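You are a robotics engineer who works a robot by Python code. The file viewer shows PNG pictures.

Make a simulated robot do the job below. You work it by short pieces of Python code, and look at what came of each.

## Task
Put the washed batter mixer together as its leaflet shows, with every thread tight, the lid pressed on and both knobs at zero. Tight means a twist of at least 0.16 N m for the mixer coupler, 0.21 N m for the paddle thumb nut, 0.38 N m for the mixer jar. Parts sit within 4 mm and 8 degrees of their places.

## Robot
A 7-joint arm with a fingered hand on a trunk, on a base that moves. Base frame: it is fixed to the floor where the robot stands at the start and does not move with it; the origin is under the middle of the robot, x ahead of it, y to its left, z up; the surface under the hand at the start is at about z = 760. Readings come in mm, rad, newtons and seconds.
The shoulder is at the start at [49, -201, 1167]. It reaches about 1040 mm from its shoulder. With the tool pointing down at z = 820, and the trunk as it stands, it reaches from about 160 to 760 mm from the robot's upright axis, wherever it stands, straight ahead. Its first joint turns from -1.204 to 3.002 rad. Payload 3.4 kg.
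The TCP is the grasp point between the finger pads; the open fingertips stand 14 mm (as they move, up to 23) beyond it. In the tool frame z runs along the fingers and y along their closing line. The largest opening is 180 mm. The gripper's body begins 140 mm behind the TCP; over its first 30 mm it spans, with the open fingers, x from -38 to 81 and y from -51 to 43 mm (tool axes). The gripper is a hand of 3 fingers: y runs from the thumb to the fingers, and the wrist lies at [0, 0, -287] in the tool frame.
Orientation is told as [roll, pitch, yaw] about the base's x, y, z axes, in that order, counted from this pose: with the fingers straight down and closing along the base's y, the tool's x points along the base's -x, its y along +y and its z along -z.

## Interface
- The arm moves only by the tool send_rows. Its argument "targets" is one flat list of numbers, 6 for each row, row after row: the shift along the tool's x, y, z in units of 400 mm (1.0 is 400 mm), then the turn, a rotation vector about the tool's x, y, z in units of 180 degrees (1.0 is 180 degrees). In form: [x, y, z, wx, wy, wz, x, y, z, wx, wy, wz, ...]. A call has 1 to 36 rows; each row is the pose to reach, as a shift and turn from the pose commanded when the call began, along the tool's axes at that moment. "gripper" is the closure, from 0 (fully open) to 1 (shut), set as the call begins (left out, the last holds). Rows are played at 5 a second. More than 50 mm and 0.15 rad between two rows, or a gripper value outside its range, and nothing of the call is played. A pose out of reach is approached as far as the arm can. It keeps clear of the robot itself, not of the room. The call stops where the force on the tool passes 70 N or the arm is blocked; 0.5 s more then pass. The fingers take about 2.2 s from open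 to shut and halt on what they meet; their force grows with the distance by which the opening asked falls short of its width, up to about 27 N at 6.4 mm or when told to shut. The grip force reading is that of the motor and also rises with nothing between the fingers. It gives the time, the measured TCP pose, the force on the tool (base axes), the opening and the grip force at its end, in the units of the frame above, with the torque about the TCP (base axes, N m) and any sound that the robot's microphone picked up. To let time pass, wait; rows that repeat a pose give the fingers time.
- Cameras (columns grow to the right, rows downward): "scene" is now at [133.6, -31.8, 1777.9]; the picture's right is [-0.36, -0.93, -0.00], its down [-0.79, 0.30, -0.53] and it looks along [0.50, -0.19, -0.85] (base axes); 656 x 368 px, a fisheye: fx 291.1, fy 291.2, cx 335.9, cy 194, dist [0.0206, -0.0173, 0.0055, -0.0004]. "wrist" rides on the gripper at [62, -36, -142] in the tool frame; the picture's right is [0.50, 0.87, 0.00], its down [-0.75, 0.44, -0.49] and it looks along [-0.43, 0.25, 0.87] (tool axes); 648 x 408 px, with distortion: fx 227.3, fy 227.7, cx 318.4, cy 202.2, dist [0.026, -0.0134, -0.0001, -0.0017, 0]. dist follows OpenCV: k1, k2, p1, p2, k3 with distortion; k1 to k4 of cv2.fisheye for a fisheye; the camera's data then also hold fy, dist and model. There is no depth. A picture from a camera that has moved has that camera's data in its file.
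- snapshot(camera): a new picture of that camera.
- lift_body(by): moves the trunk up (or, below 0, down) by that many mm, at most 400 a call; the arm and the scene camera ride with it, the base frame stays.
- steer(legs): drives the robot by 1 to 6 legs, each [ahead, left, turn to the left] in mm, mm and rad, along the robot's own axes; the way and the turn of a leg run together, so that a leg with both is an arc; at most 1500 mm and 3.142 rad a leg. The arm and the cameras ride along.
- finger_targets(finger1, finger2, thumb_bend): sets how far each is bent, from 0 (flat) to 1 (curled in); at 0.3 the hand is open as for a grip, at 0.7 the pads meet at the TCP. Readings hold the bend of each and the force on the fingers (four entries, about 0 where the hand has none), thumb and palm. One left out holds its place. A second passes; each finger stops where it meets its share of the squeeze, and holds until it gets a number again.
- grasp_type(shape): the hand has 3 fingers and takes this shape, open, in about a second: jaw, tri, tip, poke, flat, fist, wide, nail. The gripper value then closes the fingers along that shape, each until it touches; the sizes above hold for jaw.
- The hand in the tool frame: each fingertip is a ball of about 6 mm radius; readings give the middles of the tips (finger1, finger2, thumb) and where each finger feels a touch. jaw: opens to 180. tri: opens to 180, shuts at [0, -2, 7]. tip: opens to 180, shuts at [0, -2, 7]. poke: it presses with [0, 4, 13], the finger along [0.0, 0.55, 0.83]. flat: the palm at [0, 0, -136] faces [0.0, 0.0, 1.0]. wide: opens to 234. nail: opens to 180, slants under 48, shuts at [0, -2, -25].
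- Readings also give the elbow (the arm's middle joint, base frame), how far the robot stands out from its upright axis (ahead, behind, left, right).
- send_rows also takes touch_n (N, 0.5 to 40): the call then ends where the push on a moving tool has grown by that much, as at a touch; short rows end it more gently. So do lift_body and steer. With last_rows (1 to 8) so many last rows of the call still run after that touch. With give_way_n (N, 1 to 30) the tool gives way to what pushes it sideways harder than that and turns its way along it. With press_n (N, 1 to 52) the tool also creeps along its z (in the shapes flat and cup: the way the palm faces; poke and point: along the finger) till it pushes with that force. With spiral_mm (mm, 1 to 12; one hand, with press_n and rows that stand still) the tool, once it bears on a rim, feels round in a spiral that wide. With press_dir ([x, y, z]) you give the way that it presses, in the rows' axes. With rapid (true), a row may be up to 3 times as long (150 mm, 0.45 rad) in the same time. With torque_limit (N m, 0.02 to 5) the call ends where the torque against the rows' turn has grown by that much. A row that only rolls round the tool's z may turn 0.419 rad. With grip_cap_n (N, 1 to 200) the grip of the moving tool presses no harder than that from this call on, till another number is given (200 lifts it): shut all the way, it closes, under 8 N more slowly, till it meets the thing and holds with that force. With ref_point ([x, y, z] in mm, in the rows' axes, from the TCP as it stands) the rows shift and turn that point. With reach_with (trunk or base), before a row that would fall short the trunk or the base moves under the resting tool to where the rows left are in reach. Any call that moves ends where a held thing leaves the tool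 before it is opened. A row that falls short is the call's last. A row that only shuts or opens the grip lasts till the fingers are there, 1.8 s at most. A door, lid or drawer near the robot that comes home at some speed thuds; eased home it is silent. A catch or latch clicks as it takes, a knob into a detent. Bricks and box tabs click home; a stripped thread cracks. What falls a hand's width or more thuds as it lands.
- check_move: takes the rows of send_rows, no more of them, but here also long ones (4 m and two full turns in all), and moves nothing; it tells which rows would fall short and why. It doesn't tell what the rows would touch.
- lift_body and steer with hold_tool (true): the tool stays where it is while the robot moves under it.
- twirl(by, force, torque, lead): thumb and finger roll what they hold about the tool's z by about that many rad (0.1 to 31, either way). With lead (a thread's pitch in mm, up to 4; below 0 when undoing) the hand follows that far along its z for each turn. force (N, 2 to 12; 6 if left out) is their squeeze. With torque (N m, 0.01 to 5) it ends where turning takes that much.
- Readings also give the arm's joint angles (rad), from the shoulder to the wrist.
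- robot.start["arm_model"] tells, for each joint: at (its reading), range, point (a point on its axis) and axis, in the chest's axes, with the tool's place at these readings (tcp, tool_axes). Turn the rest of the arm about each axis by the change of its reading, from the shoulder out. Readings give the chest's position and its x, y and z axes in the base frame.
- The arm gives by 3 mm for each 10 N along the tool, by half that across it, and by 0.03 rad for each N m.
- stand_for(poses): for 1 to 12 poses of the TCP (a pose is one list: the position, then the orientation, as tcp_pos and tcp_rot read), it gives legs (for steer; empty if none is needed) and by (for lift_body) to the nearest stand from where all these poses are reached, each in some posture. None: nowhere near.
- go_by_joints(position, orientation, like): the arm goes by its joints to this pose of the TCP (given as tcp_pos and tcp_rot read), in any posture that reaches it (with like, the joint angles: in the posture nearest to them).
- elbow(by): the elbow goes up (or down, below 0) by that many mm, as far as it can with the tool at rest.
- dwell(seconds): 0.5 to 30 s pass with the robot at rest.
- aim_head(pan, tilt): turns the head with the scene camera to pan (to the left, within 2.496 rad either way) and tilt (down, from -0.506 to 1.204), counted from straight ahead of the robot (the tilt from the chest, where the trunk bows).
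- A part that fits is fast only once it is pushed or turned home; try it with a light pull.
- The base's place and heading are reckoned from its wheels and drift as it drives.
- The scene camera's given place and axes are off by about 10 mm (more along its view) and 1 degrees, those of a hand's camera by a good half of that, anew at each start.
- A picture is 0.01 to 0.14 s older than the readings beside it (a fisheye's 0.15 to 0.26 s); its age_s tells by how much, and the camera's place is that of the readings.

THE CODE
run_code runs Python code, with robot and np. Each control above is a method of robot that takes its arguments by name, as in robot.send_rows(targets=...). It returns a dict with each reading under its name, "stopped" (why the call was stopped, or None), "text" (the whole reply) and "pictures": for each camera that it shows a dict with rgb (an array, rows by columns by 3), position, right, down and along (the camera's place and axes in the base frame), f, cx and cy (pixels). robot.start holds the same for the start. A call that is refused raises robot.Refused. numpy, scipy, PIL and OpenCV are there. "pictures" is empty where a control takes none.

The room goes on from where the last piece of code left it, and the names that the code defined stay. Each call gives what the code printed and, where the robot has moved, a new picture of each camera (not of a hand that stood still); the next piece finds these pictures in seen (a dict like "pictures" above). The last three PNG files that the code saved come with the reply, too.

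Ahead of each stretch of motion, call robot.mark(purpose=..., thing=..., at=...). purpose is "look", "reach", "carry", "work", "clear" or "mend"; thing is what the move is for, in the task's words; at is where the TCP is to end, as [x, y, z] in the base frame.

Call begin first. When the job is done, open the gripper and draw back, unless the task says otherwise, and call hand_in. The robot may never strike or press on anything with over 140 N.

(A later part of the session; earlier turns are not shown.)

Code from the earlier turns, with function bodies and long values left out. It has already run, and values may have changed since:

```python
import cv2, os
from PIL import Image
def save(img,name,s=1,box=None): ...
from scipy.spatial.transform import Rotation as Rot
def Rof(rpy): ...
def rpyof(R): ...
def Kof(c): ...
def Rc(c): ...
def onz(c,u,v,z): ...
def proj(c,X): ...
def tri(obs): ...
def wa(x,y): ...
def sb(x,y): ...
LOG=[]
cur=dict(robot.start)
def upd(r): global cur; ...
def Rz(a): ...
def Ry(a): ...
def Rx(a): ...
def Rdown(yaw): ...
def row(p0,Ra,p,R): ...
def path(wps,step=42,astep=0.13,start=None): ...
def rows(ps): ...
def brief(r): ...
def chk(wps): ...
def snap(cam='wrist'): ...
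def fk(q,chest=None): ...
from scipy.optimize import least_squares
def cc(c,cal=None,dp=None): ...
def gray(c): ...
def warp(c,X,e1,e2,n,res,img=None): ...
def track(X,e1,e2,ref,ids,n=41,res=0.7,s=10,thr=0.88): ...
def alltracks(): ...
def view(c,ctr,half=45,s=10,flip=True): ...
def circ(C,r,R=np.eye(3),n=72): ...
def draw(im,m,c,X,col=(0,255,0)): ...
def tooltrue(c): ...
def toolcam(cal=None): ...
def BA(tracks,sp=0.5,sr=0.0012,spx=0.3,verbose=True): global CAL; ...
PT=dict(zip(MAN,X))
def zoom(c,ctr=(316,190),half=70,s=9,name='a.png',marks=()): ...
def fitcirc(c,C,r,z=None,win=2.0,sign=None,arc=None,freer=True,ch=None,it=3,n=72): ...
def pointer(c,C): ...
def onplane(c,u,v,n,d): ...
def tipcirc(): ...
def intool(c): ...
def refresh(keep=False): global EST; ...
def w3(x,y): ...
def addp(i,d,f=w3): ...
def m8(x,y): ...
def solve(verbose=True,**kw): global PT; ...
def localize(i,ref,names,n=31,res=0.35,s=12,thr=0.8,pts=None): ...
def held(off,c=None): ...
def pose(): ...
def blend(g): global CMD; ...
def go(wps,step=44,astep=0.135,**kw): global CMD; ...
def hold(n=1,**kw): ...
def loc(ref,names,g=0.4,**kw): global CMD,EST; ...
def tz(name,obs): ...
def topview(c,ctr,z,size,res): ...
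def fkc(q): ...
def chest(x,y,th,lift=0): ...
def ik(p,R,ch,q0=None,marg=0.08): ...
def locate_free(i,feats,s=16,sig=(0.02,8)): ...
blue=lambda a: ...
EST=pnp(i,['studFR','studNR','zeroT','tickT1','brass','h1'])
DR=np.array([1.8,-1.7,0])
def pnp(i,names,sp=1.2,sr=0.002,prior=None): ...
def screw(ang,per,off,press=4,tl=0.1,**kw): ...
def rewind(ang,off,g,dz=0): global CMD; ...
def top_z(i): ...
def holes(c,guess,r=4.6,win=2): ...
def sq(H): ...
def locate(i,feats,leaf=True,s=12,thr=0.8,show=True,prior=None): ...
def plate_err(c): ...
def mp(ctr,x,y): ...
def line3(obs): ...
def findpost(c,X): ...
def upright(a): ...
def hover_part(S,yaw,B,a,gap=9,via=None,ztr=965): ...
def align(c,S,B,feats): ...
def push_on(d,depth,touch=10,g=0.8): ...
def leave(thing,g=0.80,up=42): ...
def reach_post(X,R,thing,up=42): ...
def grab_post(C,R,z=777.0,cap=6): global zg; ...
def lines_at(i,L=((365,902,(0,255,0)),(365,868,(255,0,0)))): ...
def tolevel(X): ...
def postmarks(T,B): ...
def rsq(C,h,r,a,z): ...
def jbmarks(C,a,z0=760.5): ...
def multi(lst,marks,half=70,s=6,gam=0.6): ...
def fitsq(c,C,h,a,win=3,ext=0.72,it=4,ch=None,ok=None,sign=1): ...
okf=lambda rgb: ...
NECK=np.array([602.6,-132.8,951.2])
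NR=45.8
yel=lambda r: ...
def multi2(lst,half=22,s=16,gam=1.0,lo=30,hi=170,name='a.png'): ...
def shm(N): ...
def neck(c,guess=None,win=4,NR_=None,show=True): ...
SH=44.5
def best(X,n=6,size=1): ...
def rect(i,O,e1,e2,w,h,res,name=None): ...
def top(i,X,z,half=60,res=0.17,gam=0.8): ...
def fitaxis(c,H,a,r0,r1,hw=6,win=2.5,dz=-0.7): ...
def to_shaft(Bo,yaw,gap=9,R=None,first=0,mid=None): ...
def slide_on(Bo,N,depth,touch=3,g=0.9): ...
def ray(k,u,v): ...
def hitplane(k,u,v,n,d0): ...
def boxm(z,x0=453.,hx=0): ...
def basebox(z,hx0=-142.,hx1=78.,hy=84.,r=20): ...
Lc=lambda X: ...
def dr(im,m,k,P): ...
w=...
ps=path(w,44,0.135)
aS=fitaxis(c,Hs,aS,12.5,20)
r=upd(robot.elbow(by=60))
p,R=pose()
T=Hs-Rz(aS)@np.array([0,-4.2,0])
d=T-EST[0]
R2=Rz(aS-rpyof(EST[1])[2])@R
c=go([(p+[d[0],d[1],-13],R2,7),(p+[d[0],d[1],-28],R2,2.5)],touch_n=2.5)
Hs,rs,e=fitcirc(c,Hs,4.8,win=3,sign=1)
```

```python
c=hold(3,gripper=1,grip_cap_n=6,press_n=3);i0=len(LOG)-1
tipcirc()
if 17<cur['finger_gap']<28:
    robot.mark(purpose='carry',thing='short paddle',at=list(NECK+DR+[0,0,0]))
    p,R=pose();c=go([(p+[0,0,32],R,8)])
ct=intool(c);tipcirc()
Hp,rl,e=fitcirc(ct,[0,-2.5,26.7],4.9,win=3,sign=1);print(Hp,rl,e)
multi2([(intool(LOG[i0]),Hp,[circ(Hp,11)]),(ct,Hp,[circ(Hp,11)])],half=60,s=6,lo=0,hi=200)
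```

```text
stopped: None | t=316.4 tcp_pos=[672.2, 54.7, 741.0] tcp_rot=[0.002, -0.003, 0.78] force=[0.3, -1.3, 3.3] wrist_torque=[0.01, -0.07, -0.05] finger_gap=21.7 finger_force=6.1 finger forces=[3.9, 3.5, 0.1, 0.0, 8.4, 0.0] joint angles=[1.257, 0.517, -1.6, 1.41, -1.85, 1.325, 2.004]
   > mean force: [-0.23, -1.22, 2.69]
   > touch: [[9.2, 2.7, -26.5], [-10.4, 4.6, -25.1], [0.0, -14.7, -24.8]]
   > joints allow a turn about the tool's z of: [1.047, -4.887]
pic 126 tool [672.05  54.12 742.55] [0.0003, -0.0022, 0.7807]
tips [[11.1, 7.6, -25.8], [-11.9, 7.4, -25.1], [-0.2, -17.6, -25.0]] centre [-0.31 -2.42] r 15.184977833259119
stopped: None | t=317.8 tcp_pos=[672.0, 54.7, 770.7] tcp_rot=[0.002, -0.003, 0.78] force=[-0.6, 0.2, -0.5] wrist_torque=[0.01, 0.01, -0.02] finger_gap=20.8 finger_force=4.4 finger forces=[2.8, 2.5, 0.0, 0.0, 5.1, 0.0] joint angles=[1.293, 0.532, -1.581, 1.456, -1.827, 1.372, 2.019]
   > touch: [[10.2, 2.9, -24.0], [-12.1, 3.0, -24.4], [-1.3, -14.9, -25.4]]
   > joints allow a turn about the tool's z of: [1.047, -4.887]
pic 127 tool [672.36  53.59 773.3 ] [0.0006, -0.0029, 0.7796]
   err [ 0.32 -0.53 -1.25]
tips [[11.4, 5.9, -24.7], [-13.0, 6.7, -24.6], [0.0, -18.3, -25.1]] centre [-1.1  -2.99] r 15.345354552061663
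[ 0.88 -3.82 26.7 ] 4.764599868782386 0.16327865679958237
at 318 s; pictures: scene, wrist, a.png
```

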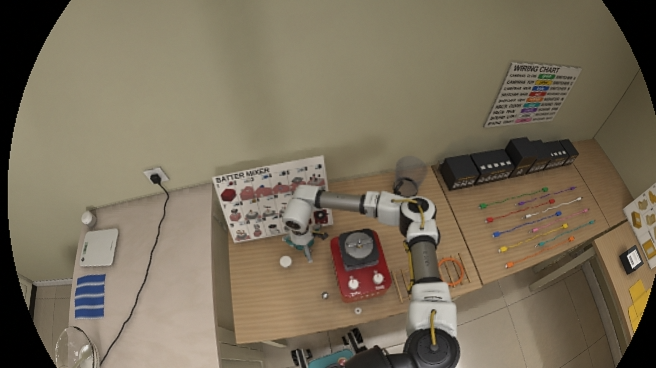

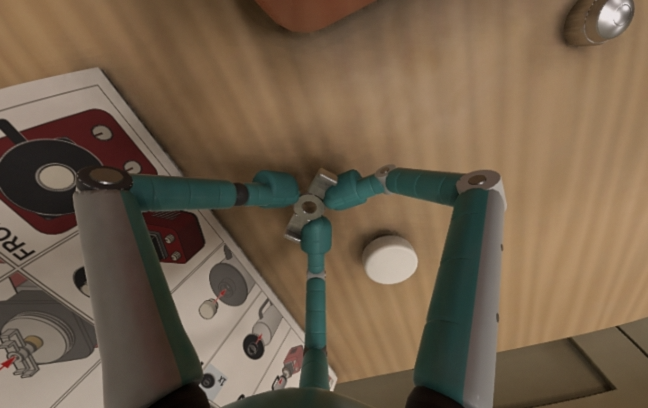

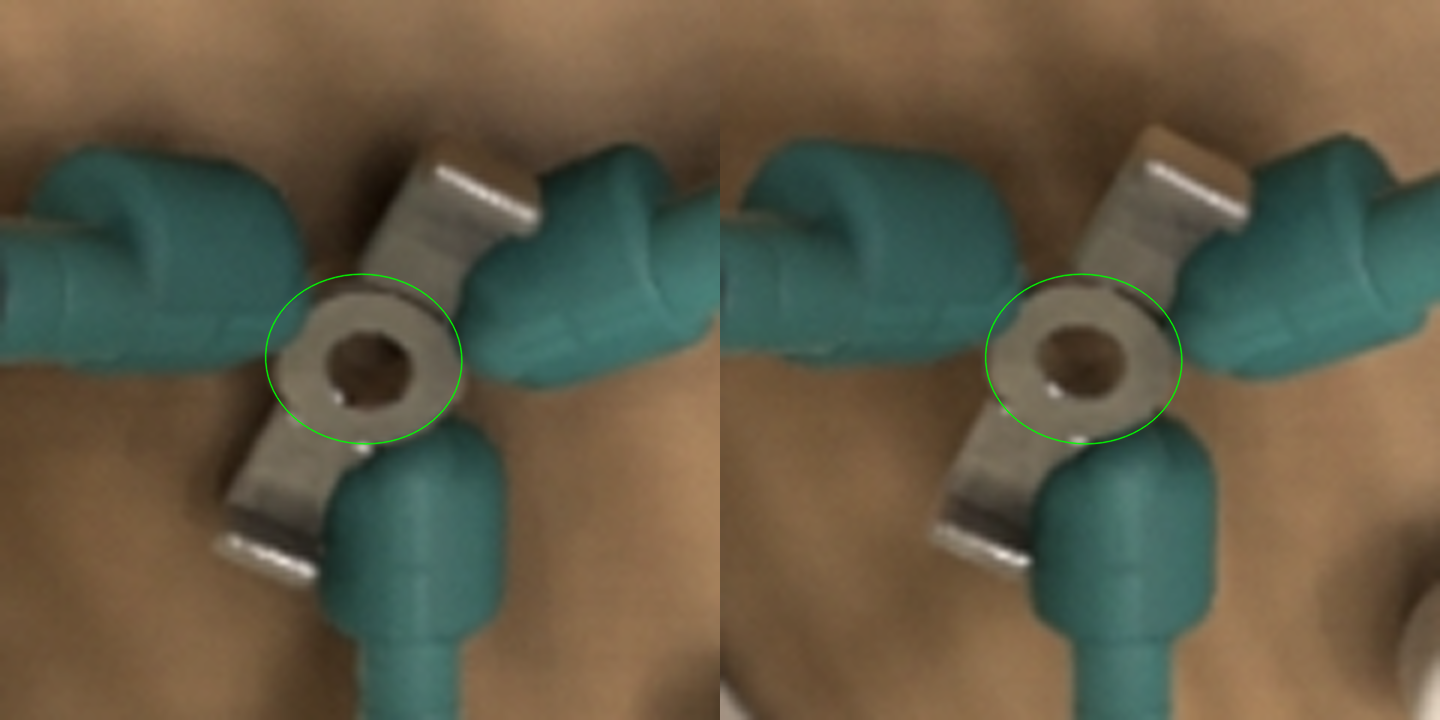

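```python
ims=[];INV={}
for i in (122,125,127):
    k=cc(intool(LOG[i]));k['rgb']=np.clip(k['rgb']*1.5,0,255).astype(np.uint8)
    ctr={122:(318,196),125:(310,205),127:(309,207)}[i]
    im,m,inv=view(k,ctr,42,9);ims.append(im);INV[i]=inv
ims.append(ims[0]*0)
Image.fromarray(np.vstack([np.hstack(ims[:2]),np.hstack(ims[2:])])).save('a.png')
print(INV[125](378,378))
```

```text
Traceback (most recent call last):
  File "code130", line 8, in <module>
    print(INV[125](378,378))
          ~~~~~~~~^^^^^^^^^
TypeError: view.<locals>.<lambda>() takes 1 positional argument but 2 were given
at 318 s; pictures: a.png
```

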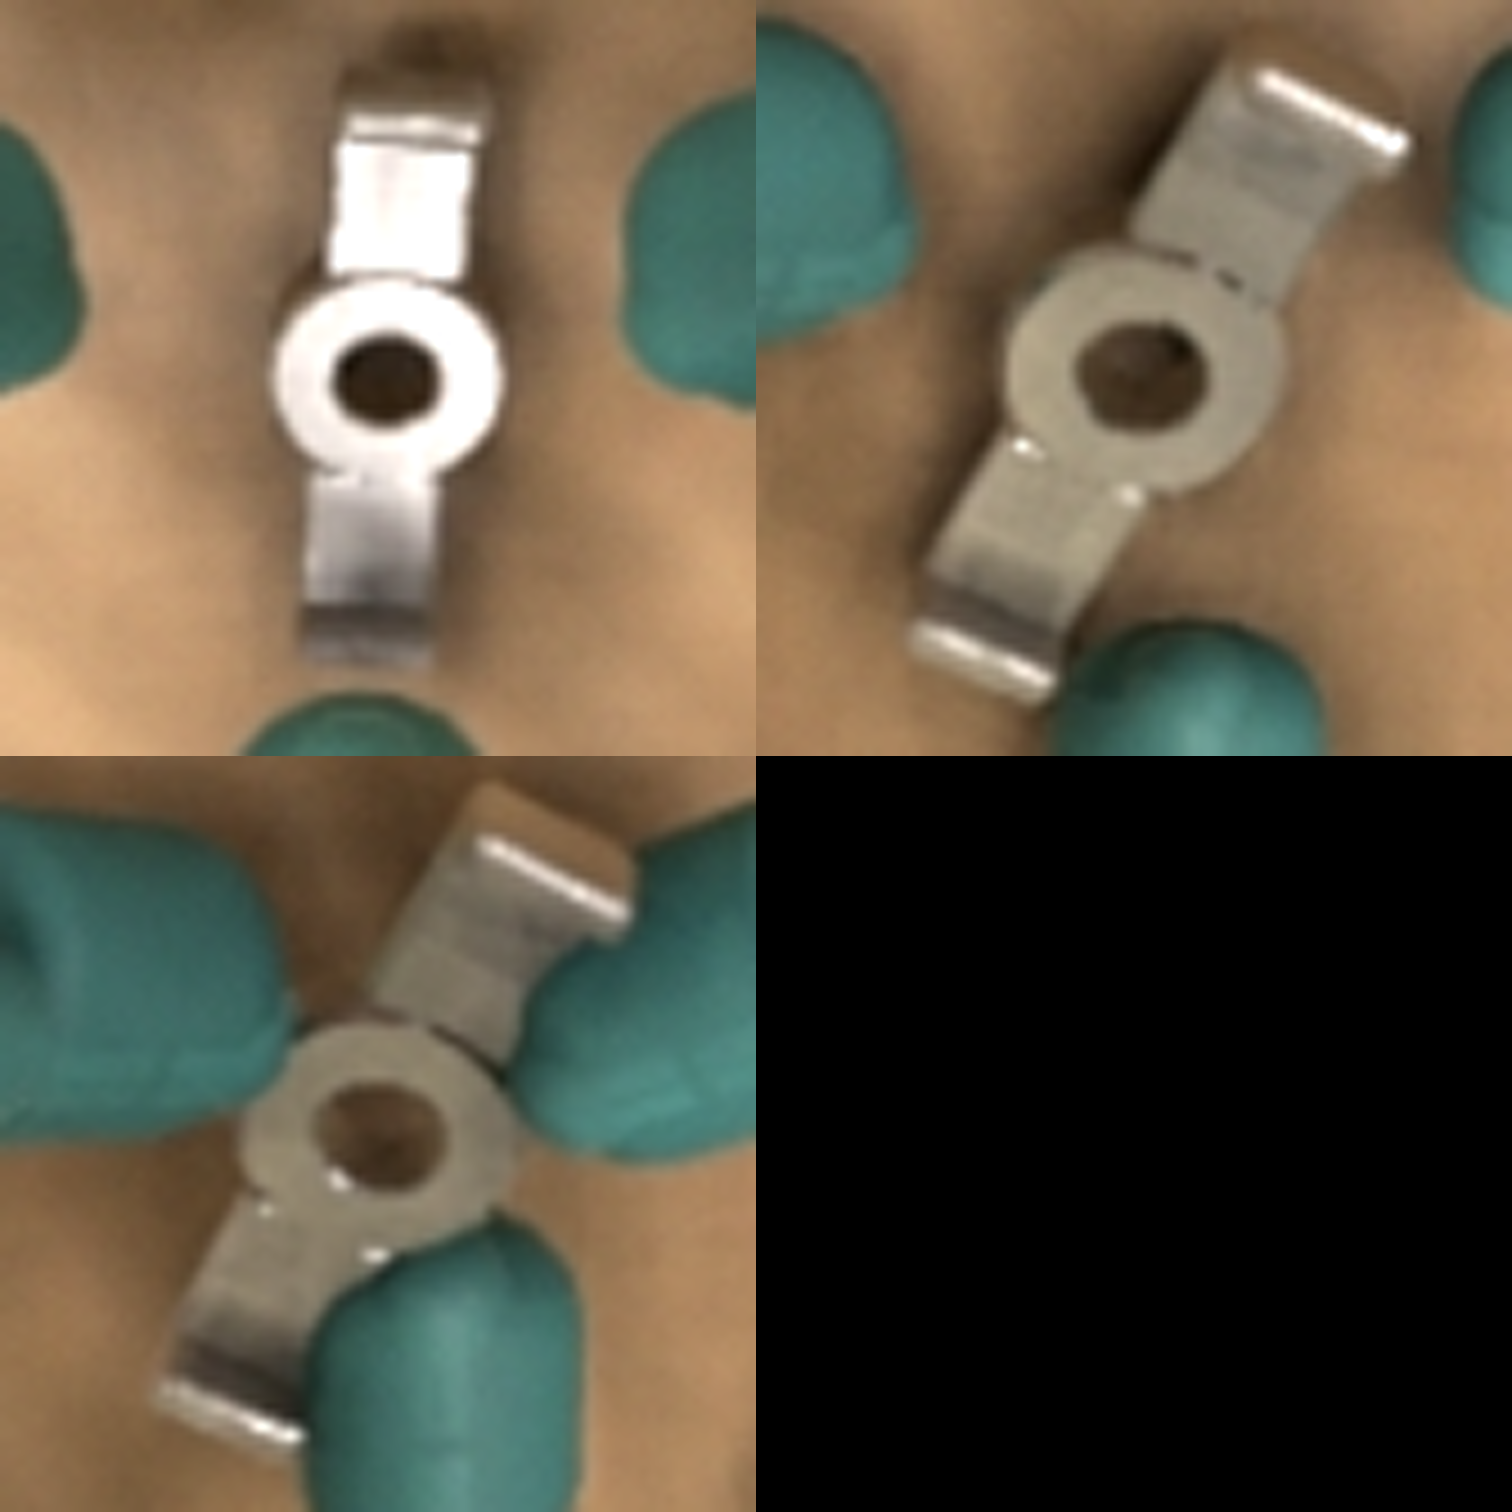

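```python
f125=[(386,378),(502,76),(648,145),(162,632),(294,688),(266,445),(374,495)]
f127=[(381,381),(482,86),(628,158),(166,628),(298,682),(265,453),(375,498)]
kt=cc(intool(LOG[125]))
U1=np.array([INV[125](np.array(f,float)) for f in f125]).reshape(-1,2);U2=np.array([INV[127](np.array(f,float)) for f in f127]).reshape(-1,2)
for hb in (5,6.5,8):
    zs=[0,hb,hb,hb,hb,-0.7,-0.7];M=np.array([onz(kt,u,v,25.3+z) for (u,v),z in zip(U1,zs)]);M0=M[0].copy();M=M-M0
    f=lambda x:(proj(kt,M@Rot.from_rotvec(x[3:]).as_matrix().T+x[:3])-U2).ravel()
    s_=least_squares(f,np.r_[0,-3,26,0,0,0]);print(hb,M[1:5].mean(0).round(1),s_.x[:3],np.degrees(s_.x[3:]),np.abs(s_.fun).max())
```

```text
5 [-0.6  0.1  5. ] [ 2.66 -3.12 23.77] [2.07 1.32 1.29] 0.6336403127108099
6.5 [-1.4 -0.3  6.5] [ 3.07 -2.89 22.96] [1.78 0.61 1.13] 0.5970818720532236
8 [-2.2 -0.7  8. ] [ 3.41 -2.71 22.31] [1.5  0.02 0.99] 0.5489849244796687
at 318 s; pictures: none, as the robot has not moved
```

```python
r=upd(robot.dwell(seconds=1.0));brief(r);c=refresh();ct=intool(c);tipcirc()
a=gray(LOG[127])[170:245,280:345];b=gray(c)[170:245,280:345]
print(cv2.phaseCorrelate(a.astype(np.float64),b.astype(np.float64)))
print(fitcirc(intool(LOG[127]),[2,-3.3,24.5],4.9,win=1.5,sign=1),fitcirc(ct,[2,-3.3,24.5],4.9,win=1.5,sign=1))
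multi2([(intool(LOG[127]),Hp,[circ(Hp,11)]),(ct,Hp,[circ(Hp,11)])],half=45,s=8,lo=0,hi=200)
```

```text
stopped: None | t=318.8 tcp_pos=[671.8, 54.6, 770.6] tcp_rot=[0.004, -0.001, 0.78] force=[-0.7, 0.0, -0.4] wrist_torque=[0.0, -0.03, 0.01] finger_gap=21.3 finger_force=4.7 finger forces=[3.2, 2.9, 0.0, 0.0, 5.7, 0.1] joint angles=[1.293, 0.532, -1.581, 1.456, -1.827, 1.372, 2.018]
   > mean force: [0.14, 0.12, -0.37]
   > touch: [[9.7, 1.8, -24.6], [-11.8, 2.9, -25.6], [-1.6, -14.9, -25.3]]
pic 128 tool [672.07  53.55 773.06] [0.0006, -0.0023, 0.78]
tips [[11.3, 7.0, -25.0], [-13.0, 6.7, -24.6], [0.0, -18.3, -25.1]] centre [-0.73 -2.8 ] r 15.517172438722405
((0.19551714854349456, 0.5519508478716375), 0.9745568053751167)
(array([ 2.08, -3.23, 24.5 ]), np.float64(4.8305187573776625), np.float64(0.1372871937485456)) (array([ 2.49, -3.06, 24.5 ]), np.float64(4.982971631475122), np.float64(0.14907592077383264))
at 319 s; pictures: scene, wrist, a.png
```

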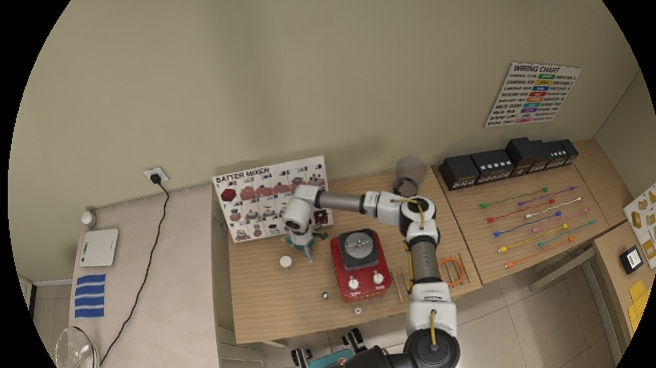

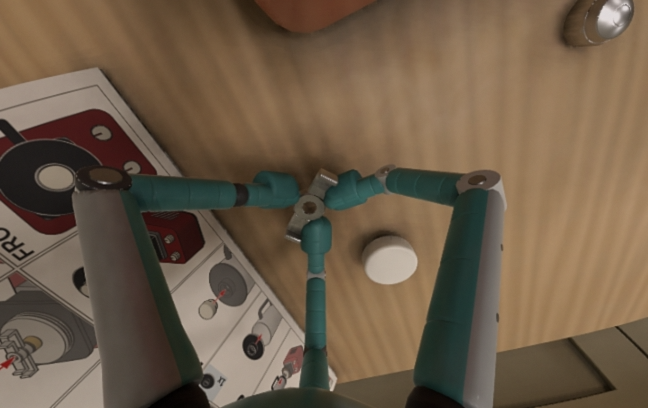

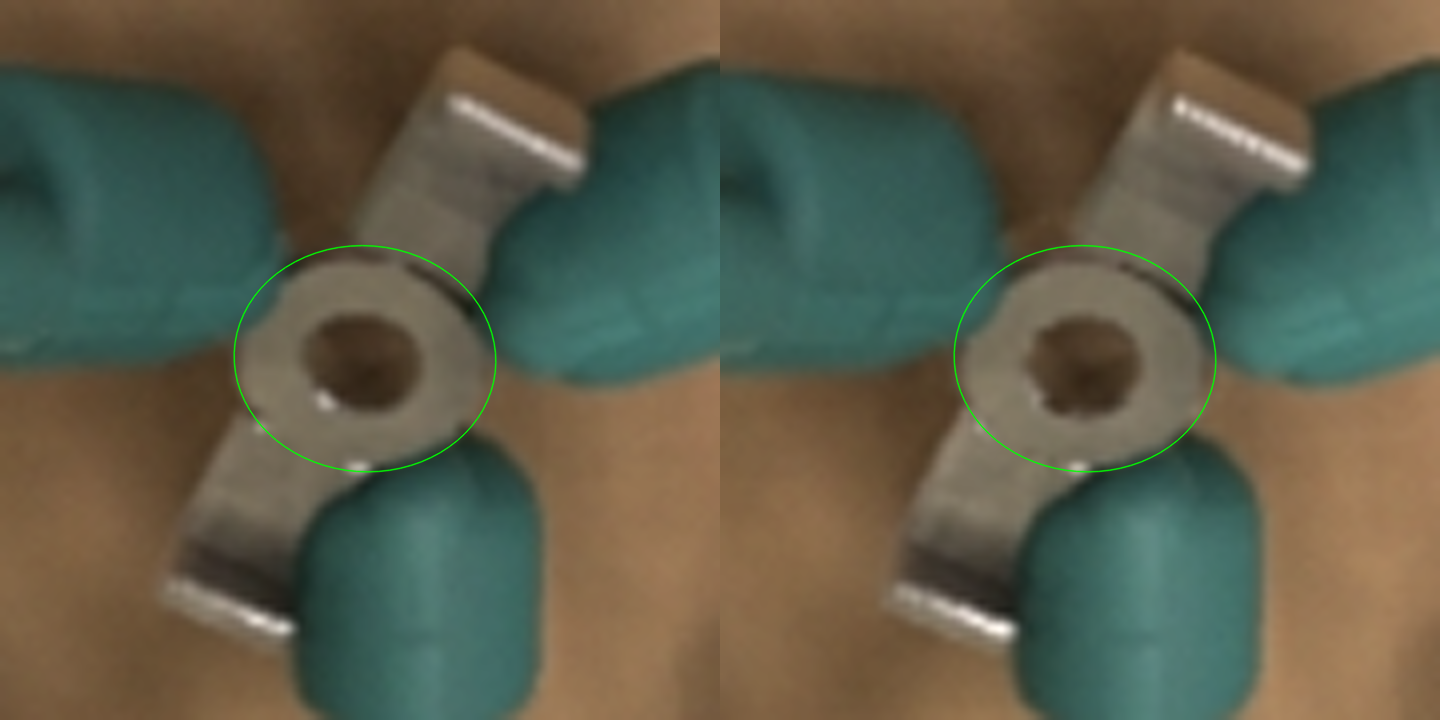

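```python
Hp=np.array([1.8,-3.4,25.3]);Bp=Hp-[0,0,7.3]
c=go(to_shaft(Bp,np.radians(95.5)),step=32)
N=neck(c);ct=intool(c);H2,rl,e=fitcirc(ct,Hp,4.9,win=2,sign=None);print(H2,rl,e);tipcirc()
print('bottom',held(Bp),'shaft top',N+[0,0,SH])
zoom(c,half=80,s=6,marks=[circ(N,NR),circ(N+[0,0,SH],4),circ(held(Hp),10.5),circ(held(Hp),4.9)])
```

```text
stopped: None | t=322.0 tcp_pos=[599.8, -137.1, 984.7] tcp_rot=[-0.001, 0.003, 1.666] force=[-0.3, -0.8, 0.6] wrist_torque=[0.0, 0.0, 0.05] finger_gap=21.3 finger_force=4.7 finger forces=[3.2, 3.0, 0.1, 0.0, 5.9, 0.0] joint angles=[1.536, 1.107, -1.419, 2.04, -1.564, 1.67, 1.114]
   > touch: [[10.7, 2.4, -25.6], [-11.2, 3.3, -25.5], [-0.9, -14.9, -24.9]]
   > joints allow a turn about the tool's z of: [1.92, -4.014]
pic 129 tool [ 598.64 -137.61  983.9 ] [-0.0021, 0.0021, 1.6651]
   err [-2.55 -1.   -2.8 ]
neck [ 601.51 -135.03  949.92] n 101 res 0.13833895805688334
[ 2.09 -3.38 25.3 ] 5.0176593849822835 0.10276500952091819
tips [[11.3, 7.0, -25.0], [-13.0, 6.7, -24.6], [0.0, -18.3, -25.1]] centre [-0.73 -2.8 ] r 15.517172438722405
bottom [ 601.82 -135.47 1001.9 ] shaft top [ 601.51 -135.03  994.42]
at 322 s; pictures: scene, wrist, a.png
```

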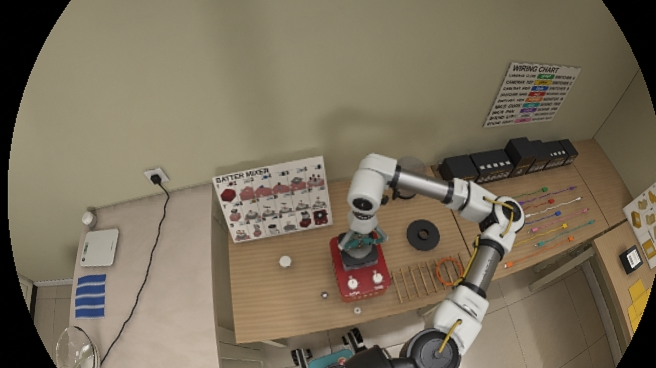

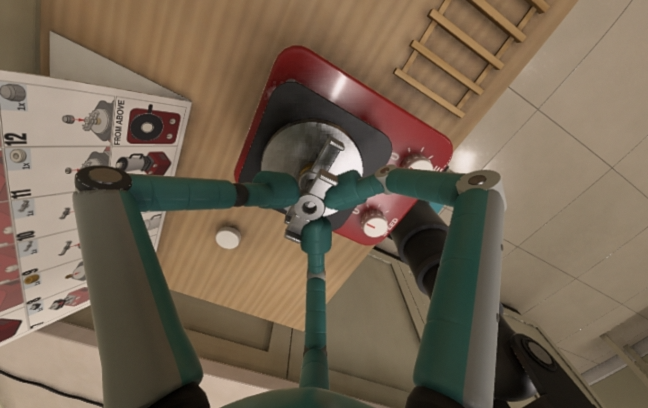

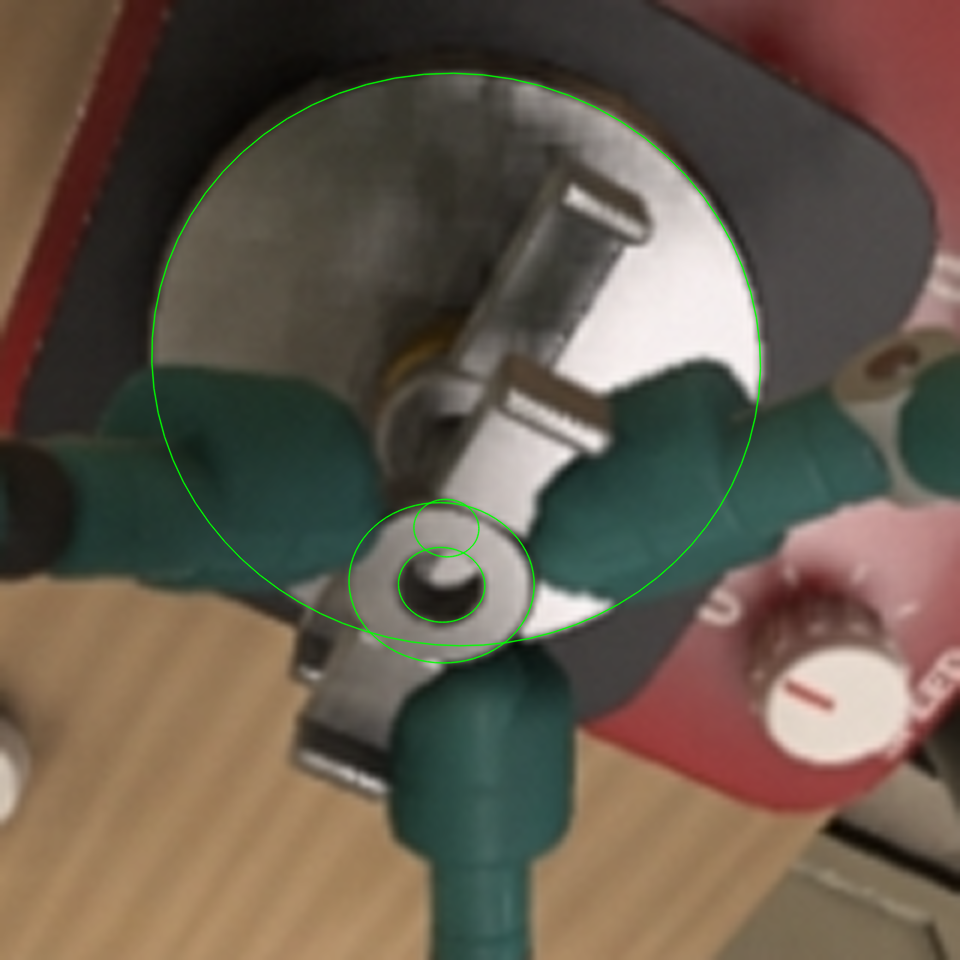

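```python
c=slide_on(Bp,N,25.2)
N=neck(c);print('bottom',held(Bp),held(Bp)[2]-N[2]);tipcirc()
zoom(c,half=80,s=6,marks=[circ(N,NR),circ(N+[0,0,SH],4),circ(held(Hp),11)])
```

```text
d [-0.31  0.44 -7.48]
stopped: stopped in row 10: the force on the tool changed by as much as was asked; the commanded pose now lies on the row's line, as far along as the tool got | t=324.8 tcp_pos=[601.2, -135.1, 954.9] tcp_rot=[-0.001, 0.003, 1.664] force=[-2.0, -1.0, -0.3] wrist_torque=[0.02, 0.0, -0.03] finger_gap=21.6 finger_force=4.8 finger forces=[3.5, 3.6, 0.0, 0.0, 5.8, 0.0] joint angles=[1.482, 1.107, -1.438, 2.039, -1.616, 1.618, 1.112]
   > touch: [[9.8, 2.1, -25.3], [-12.4, 2.9, -24.4], [-0.6, -15.7, -26.3]]
   > joints allow a turn about the tool's z of: [1.92, -4.014]
   > stopped in row 10: the force on the tool changed by as much as was asked; the commanded pose now lies on the row's line, as far along as the tool got
pic 130 tool [ 600.67 -136.2   953.1 ] [-0.0023, 0.002, 1.6652]
   err [0.65 0.37 3.05]
neck [ 603.   -134.69  950.04] n 127 res 0.07732949384013237
bottom [ 603.84 -134.05  971.1 ] 21.057712736639132
tips [[11.3, 7.0, -25.0], [-12.8, 8.0, -26.2], [-0.4, -18.7, -25.8]] centre [-1.18 -2.83] r 15.886842862743347
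at 325 s; pictures: scene, wrist, a.png
```

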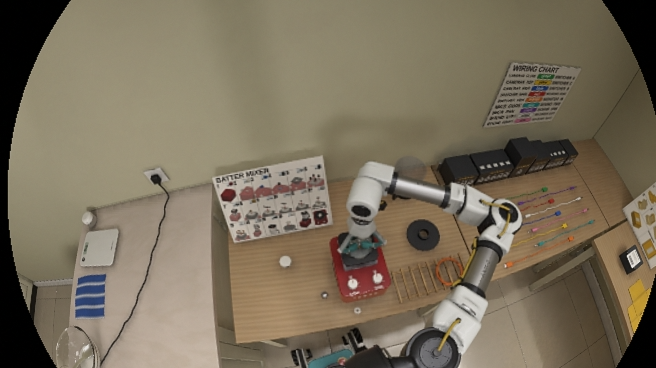

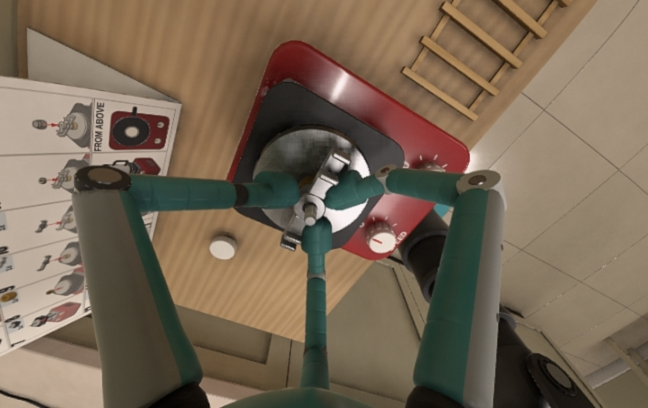

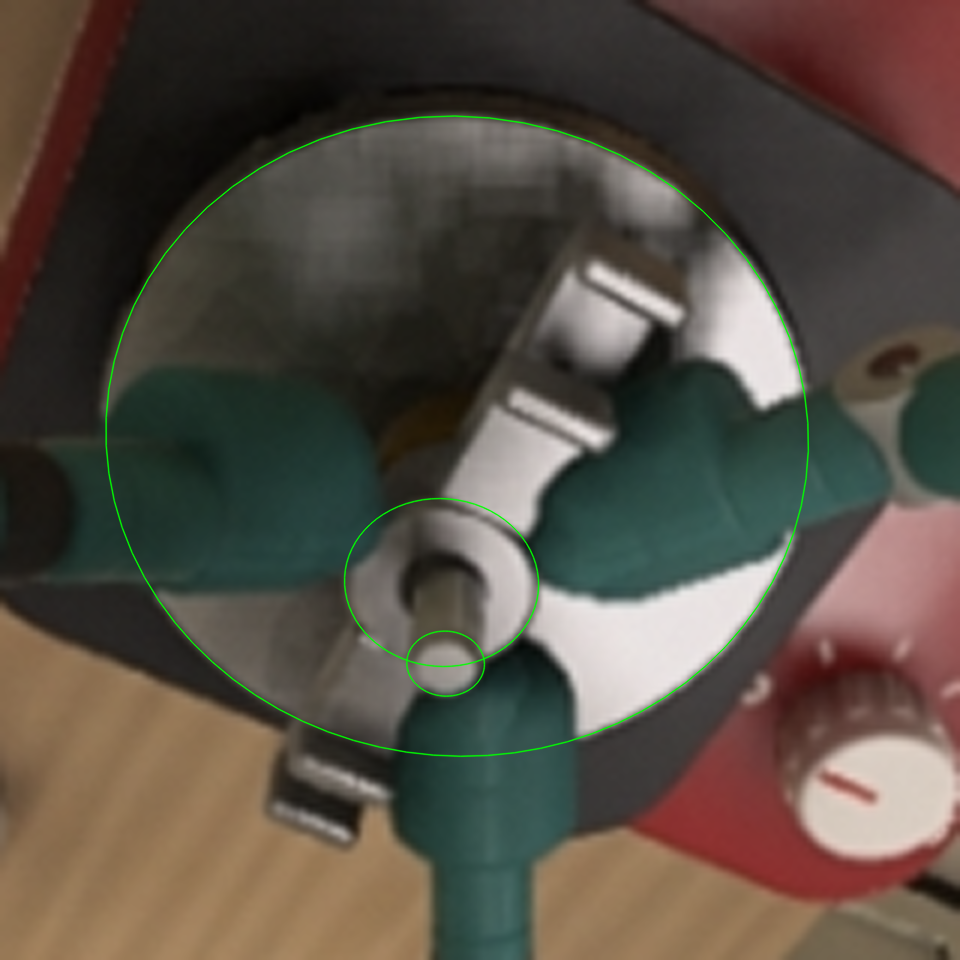

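```python
W=PT['washer'];print(best(W,25))
print([ (i,hitplane(cc(intool(LOG[i])),u,v,[1,0,0],-10).round(1).tolist()) for i,(u,v) in ((102,(180,186)),(103,(198,188)),(103,(179,190)),(93,(135,178)))])
```

```text
[(202, 9, [171.0, 106.0]), (202, 10, [171.0, 106.0]), (203, 8, [171.0, 110.0]), (293, 19, [340.0, 89.0]), (293, 20, [341.0, 90.0]), (310, 18, [339.0, 89.0]), (318, 55, [481.0, 278.0]), (318, 56, [481.0, 278.0]), (327, 60, [454.0, 16.0]), (327, 61, [454.0, 16.0]), (347, 13, [304.0, 210.0]), (348, 14, [304.0, 211.0]), (351, 21, [337.0, 87.0]), (352, 59, [439.0, 24.0]), (352, 63, [381.0, 140.0]), (361, 12, [305.0, 205.0]), (367, 58, [433.0, 24.0]), (367, 99, [415.0, 12.0]), (368, 30, [355.0, 265.0]), (368, 31, [355.0, 265.0]), (368, 54, [451.0, 238.0]), (372, 69, [378.0, 207.0]), (373, 83, [409.0, 202.0]), (374, 82, [408.0, 202.0]), (375, 57, [458.0, 243.0])]
[(102, [-10.0, -64.3, 78.5]), (103, [-10.0, -59.1, 74.9]), (103, [-10.0, -63.4, 81.1]), (93, [-10.0, -76.3, 84.8])]
at 325 s; pictures: none, as the robot has not moved
```

```python
Wm=np.array([418.8,-120,767.])
mk=[circ(Wm,11),circ(Wm-[0,0,6.5],11)]
multi2([(LOG[9],Wm,mk),(LOG[19],Wm,mk),(LOG[108],Wm,mk),(LOG[55],Wm,mk)],half=25,s=14,lo=0,hi=230)
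save(LOG[9]['rgb'],'b.png',2)
save(LOG[19]['rgb'],'c.png',2)
```

```text
at 325 s; pictures: a.png, b.png, c.png
```

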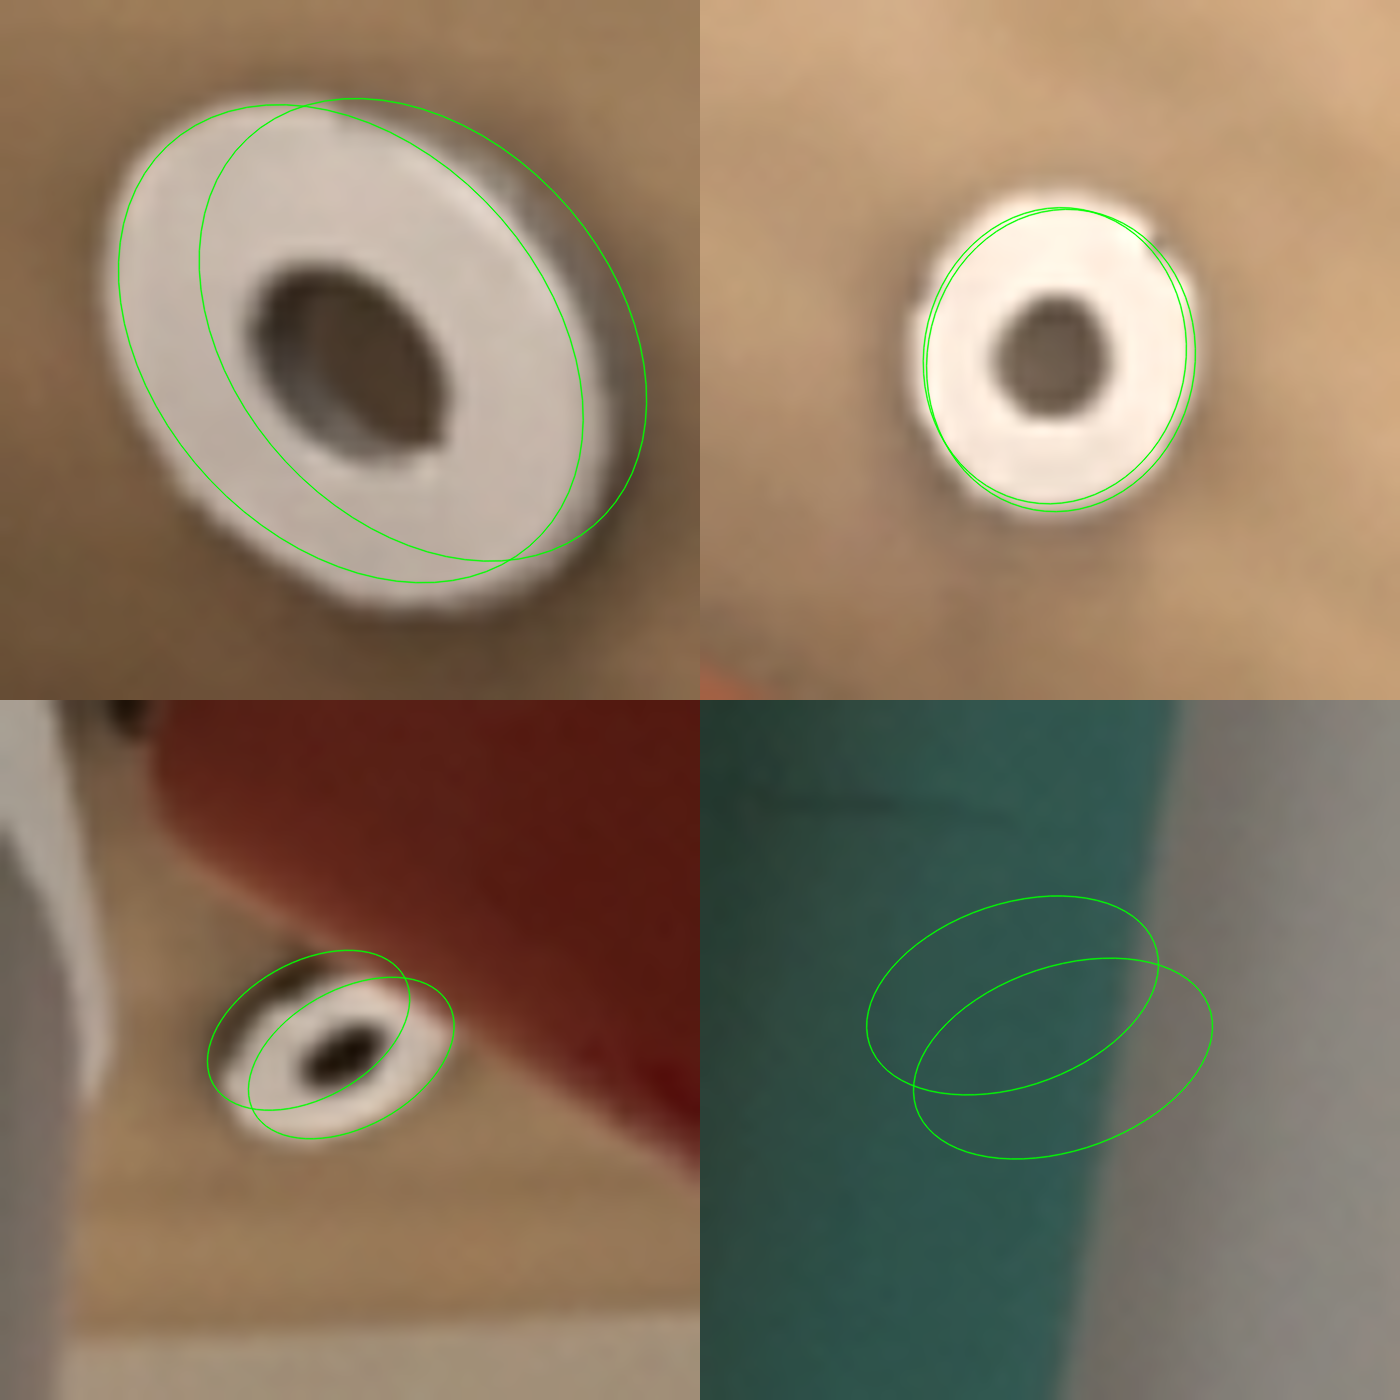

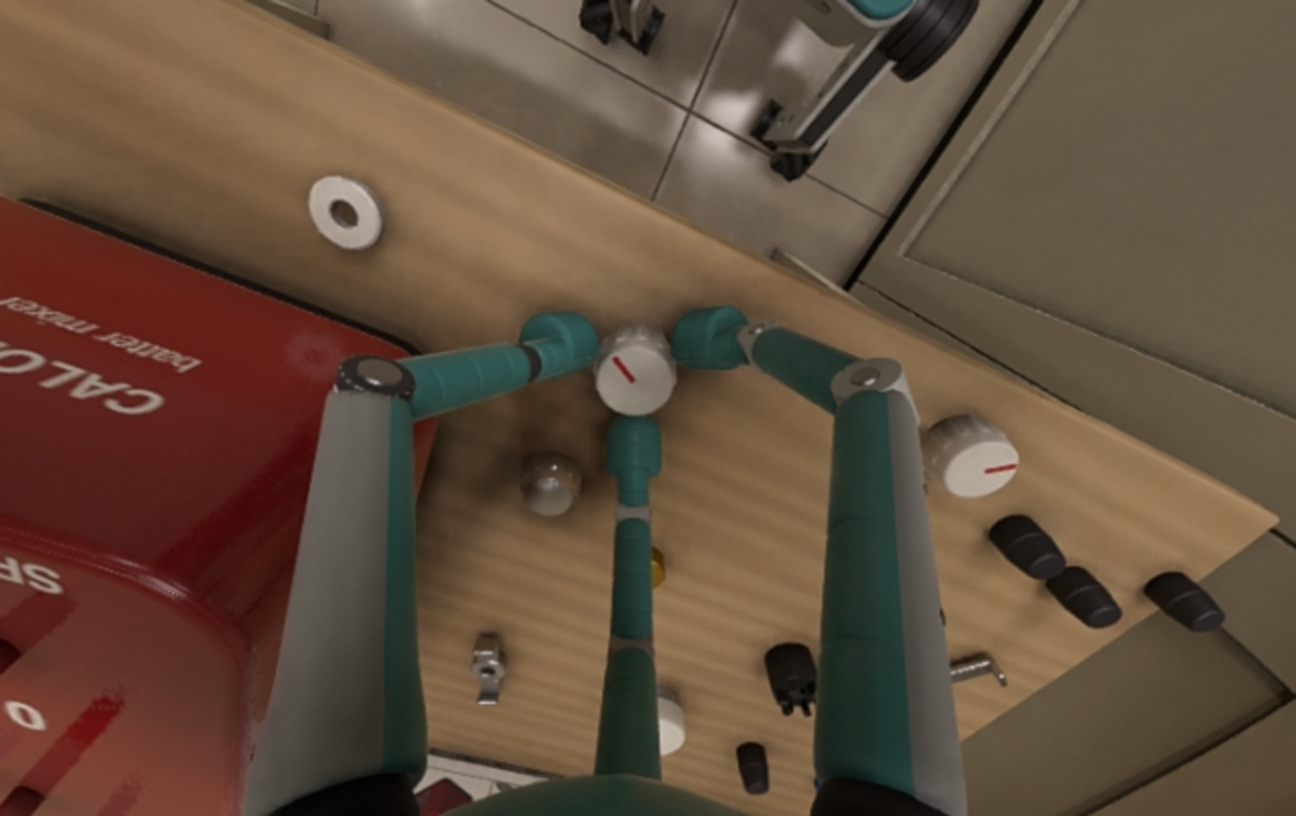

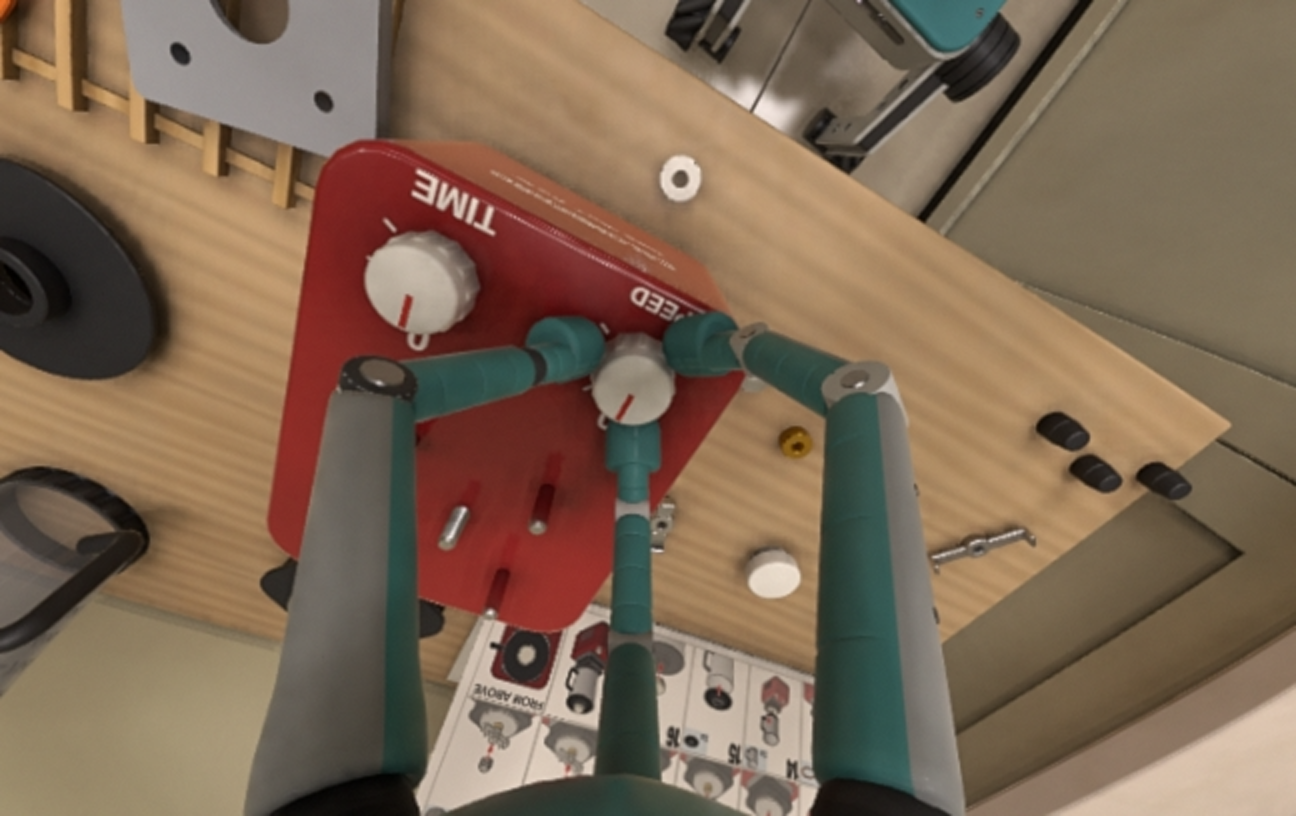

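```python
k=cc(LOG[19]);E=[onz(k,u/2,v/2,760.5) for u,v in ((600,12),(750,112),(900,205),(1100,338))];print([Lc(e).round(0) for e in E])
W19=fitcirc(LOG[19],[418.8,-120,765.5],4.8,sign=1)[0];W9=fitcirc(LOG[9],[418.8,-120,765.5],4.8,sign=1)[0];print(W19,W9,Lc(W19))
A73=np.radians(7.3);ex=Rz(A73)@[1,0,0];ey=Rz(A73)@[0,1,0]
def lean(th,axis=ey): return Rot.from_rotvec(np.radians(th)*np.array(axis)).as_matrix()
Rw=lean(-13)@Rdown(np.radians(277.3));print('wrist dir',-Rw[:,2])
Wt=np.array([418.8,-120,765.5])+DR
p,R=pose()
for P_,R_ in ((Wt+[0,0,13],Rw),(Wt+75*ey+[0,0,13],Rw),(Wt+75*ey+[0,0,-22],Rdown(np.radians(252))),(np.array([487,-6,780.]),Rdown(np.radians(307.3)))):
    q=ik(P_,R_,chest(134.4,-28,0.279,60));print(q)
chk([(p+[0,0,50],R),(np.array([500,-110,1000]),Rdown(3.0)),(np.array([410,-120,930]),Rdown(4.4)),(Wt+[-10,0,80],Rw),(Wt+[0,0,13],Rw),(Wt+75*ey+[0,0,13],Rw)]);
```

```text
[array([-225.,  -37.,  760.]), array([-225.,   54.,  760.]), array([-226.,  161.,  760.]), array([-224.,  342.,  760.])]
[ 418.84 -120.58  765.5 ] [ 420.19 -120.65  765.5 ] [-178.93   35.24  765.5 ]
wrist dir [-0.22 -0.03  0.97]
(array([ 1.85,  0.52, -2.43,  2.43, -2.14,  1.1 , -0.95]), np.float64(35.714647667216056), array([ 613.53, -280.35, 1268.39]))
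(array([ 1.88,  0.14, -2.37,  2.43, -2.16,  1.11, -0.57]), np.float64(11.073483982446735), array([ 610.74, -135.04, 1287.9 ]))
(array([ 1.3 ,  0.74, -1.84,  2.31, -2.12,  1.39, -0.89]), np.float64(0.000691670847000762), array([ 573.32, -356.26, 1109.55]))
(array([ 1.38,  0.71, -1.72,  2.14, -1.94,  1.41, -2.04]), np.float64(0.0004625869470373882), array([ 586.32, -342.63, 1133.69]))
would fall short: row 7, 8, 9, 10 (row 7: joint 4 at its end (1 is at the shoulder); short by 16.0 mm and 0.175 rad; the last pose is in reach with the trunk moved by 50.0 mm; with reach_with the robot looks for a place from which the rows are in reach)
fingertips at the last pose, as now bent (base frame): [[410.0, -36.0, 805.0], [414.0, -60.0, 805.0], [386.0, -51.0, 800.0]]
at 325 s; pictures: scene, wrist
```

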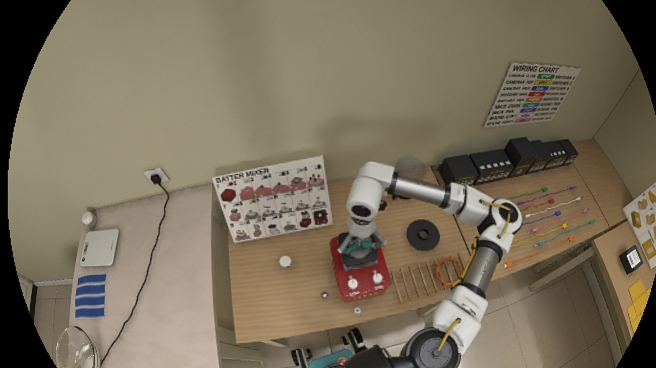

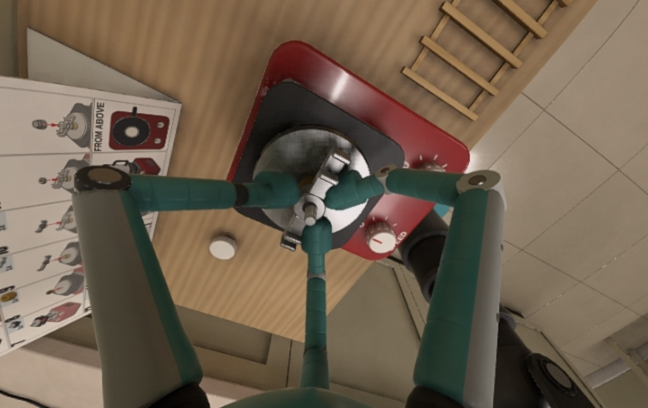

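```python
print([ (np.round(j['range'],2).tolist()) for j in robot.start['arm_model']['joints']] if 'joints' in robot.start['arm_model'] else robot.start['arm_model'].keys())
print(cur['trunk travel left (down, up)'])
tests=[(np.array([520,0,960.]),Rdown(3.6)),(np.array([440,0,870.]),Rdown(4.6)),(np.array([405,-50,815.]),Rw),(Wt+[-5,0,35],Rw),(Wt+[0,0,13],Rw),(Wt+75*ey+[0,0,13],Rw),(Wt+75*ey+[0,0,60],Rdown(4.4)),(np.array([440,-30,900.]),Rdown(4.4)),(np.array([918,-392,900.]),Rdown(0.5)),(np.array([602,-133,1150.]),Rdown(3)),(np.array([625,135,790.]),Rdown(2))]
for lf in (60,150,200,250):
    print(lf,[(round(float(q[1]),1),round(float(q[0][3]),2)) for q in [ik(P_,R_,chest(134.4,-28,0.279,lf)) for P_,R_ in tests]])
```

```text
dict_keys(['at', 'range', 'point', 'axis', 'slides', 'tcp', 'tool_axes'])
[-356.0, 186.0]
60 [(0.0, 2.14), (0.0, 2.31), (23.9, 2.43), (44.3, 2.43), (35.7, 2.43), (11.1, 2.43), (0.0, 2.42), (0.0, 2.38), (0.0, 0.61), (0.0, 1.91), (0.0, 1.51)]
150 [(0.0, 2.13), (0.0, 2.22), (0.0, 2.42), (10.4, 2.43), (0.0, 2.43), (0.0, 2.33), (0.0, 2.3), (0.0, 2.32), (0.0, 0.51), (0.0, 2.02), (0.0, 1.39)]
200 [(0.0, 2.09), (0.0, 2.15), (0.0, 2.31), (0.0, 2.37), (0.0, 2.3), (0.0, 2.22), (0.0, 2.2), (0.0, 2.25), (0.0, 0.39), (0.0, 2.06), (0.0, 1.29)]
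250 [(0.0, 2.04), (0.0, 2.06), (0.0, 2.2), (0.0, 2.24), (0.0, 2.17), (0.0, 2.09), (0.0, 2.09), (0.0, 2.17), (0.1, 0.11), (0.0, 2.08), (0.0, 1.17)]
at 325 s; pictures: none, as the robot has not moved
```

```python
leave('short paddle',0.78,150)
r=upd(robot.lift_body(by=150));brief(r);c=refresh();blend(1);print(cur['trunk travel left (down, up)'],cur['chest position'])
N=neck(c);zoom(c,ctr=tuple(proj(cc(c),N)[0]),half=50,s=10,marks=[circ(N,NR)])
```

```text
stopped: None | t=325.9 tcp_pos=[601.6, -134.9, 954.9] tcp_rot=[-0.001, 0.003, 1.664] force=[-0.2, 0.5, 0.5] wrist_torque=[-0.02, 0.0, 0.01] finger_gap=40.8 finger_force=0.1 finger forces=[0.0, 0.0, 0.0, 0.0, 0.0, 0.1] joint angles=[1.482, 1.105, -1.438, 2.039, -1.616, 1.62, 1.112]
   > mean force: [-0.79, -0.31, 0.22]
   > joints allow a turn about the tool's z of: [1.92, -4.014]
pic 131 tool [ 601.02 -135.96  953.08] [-0.002, 0.0024, 1.6653]
stopped: None | t=328.4 tcp_pos=[602.0, -135.5, 1102.5] tcp_rot=[0.001, 0.003, 1.664] force=[-0.5, -0.2, 0.1] wrist_torque=[0.01, 0.0, 0.02] finger_gap=40.8 finger_force=0.0 finger forces=[0.0, 0.0, 0.0, 0.0, 0.0, 0.1] joint angles=[1.152, 1.047, -1.068, 2.009, -1.71, 1.78, 1.079]
pic 132 tool [ 600.99 -135.67 1102.51] [0.0001, 0.0016, 1.6675]
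[-506.0, 36.0] [141.2, -30.8, 1398.7]
neck [ 602.91 -133.86  950.67] n 149 res 0.10340401503090035
at 328 s; pictures: scene, wrist, a.png
```

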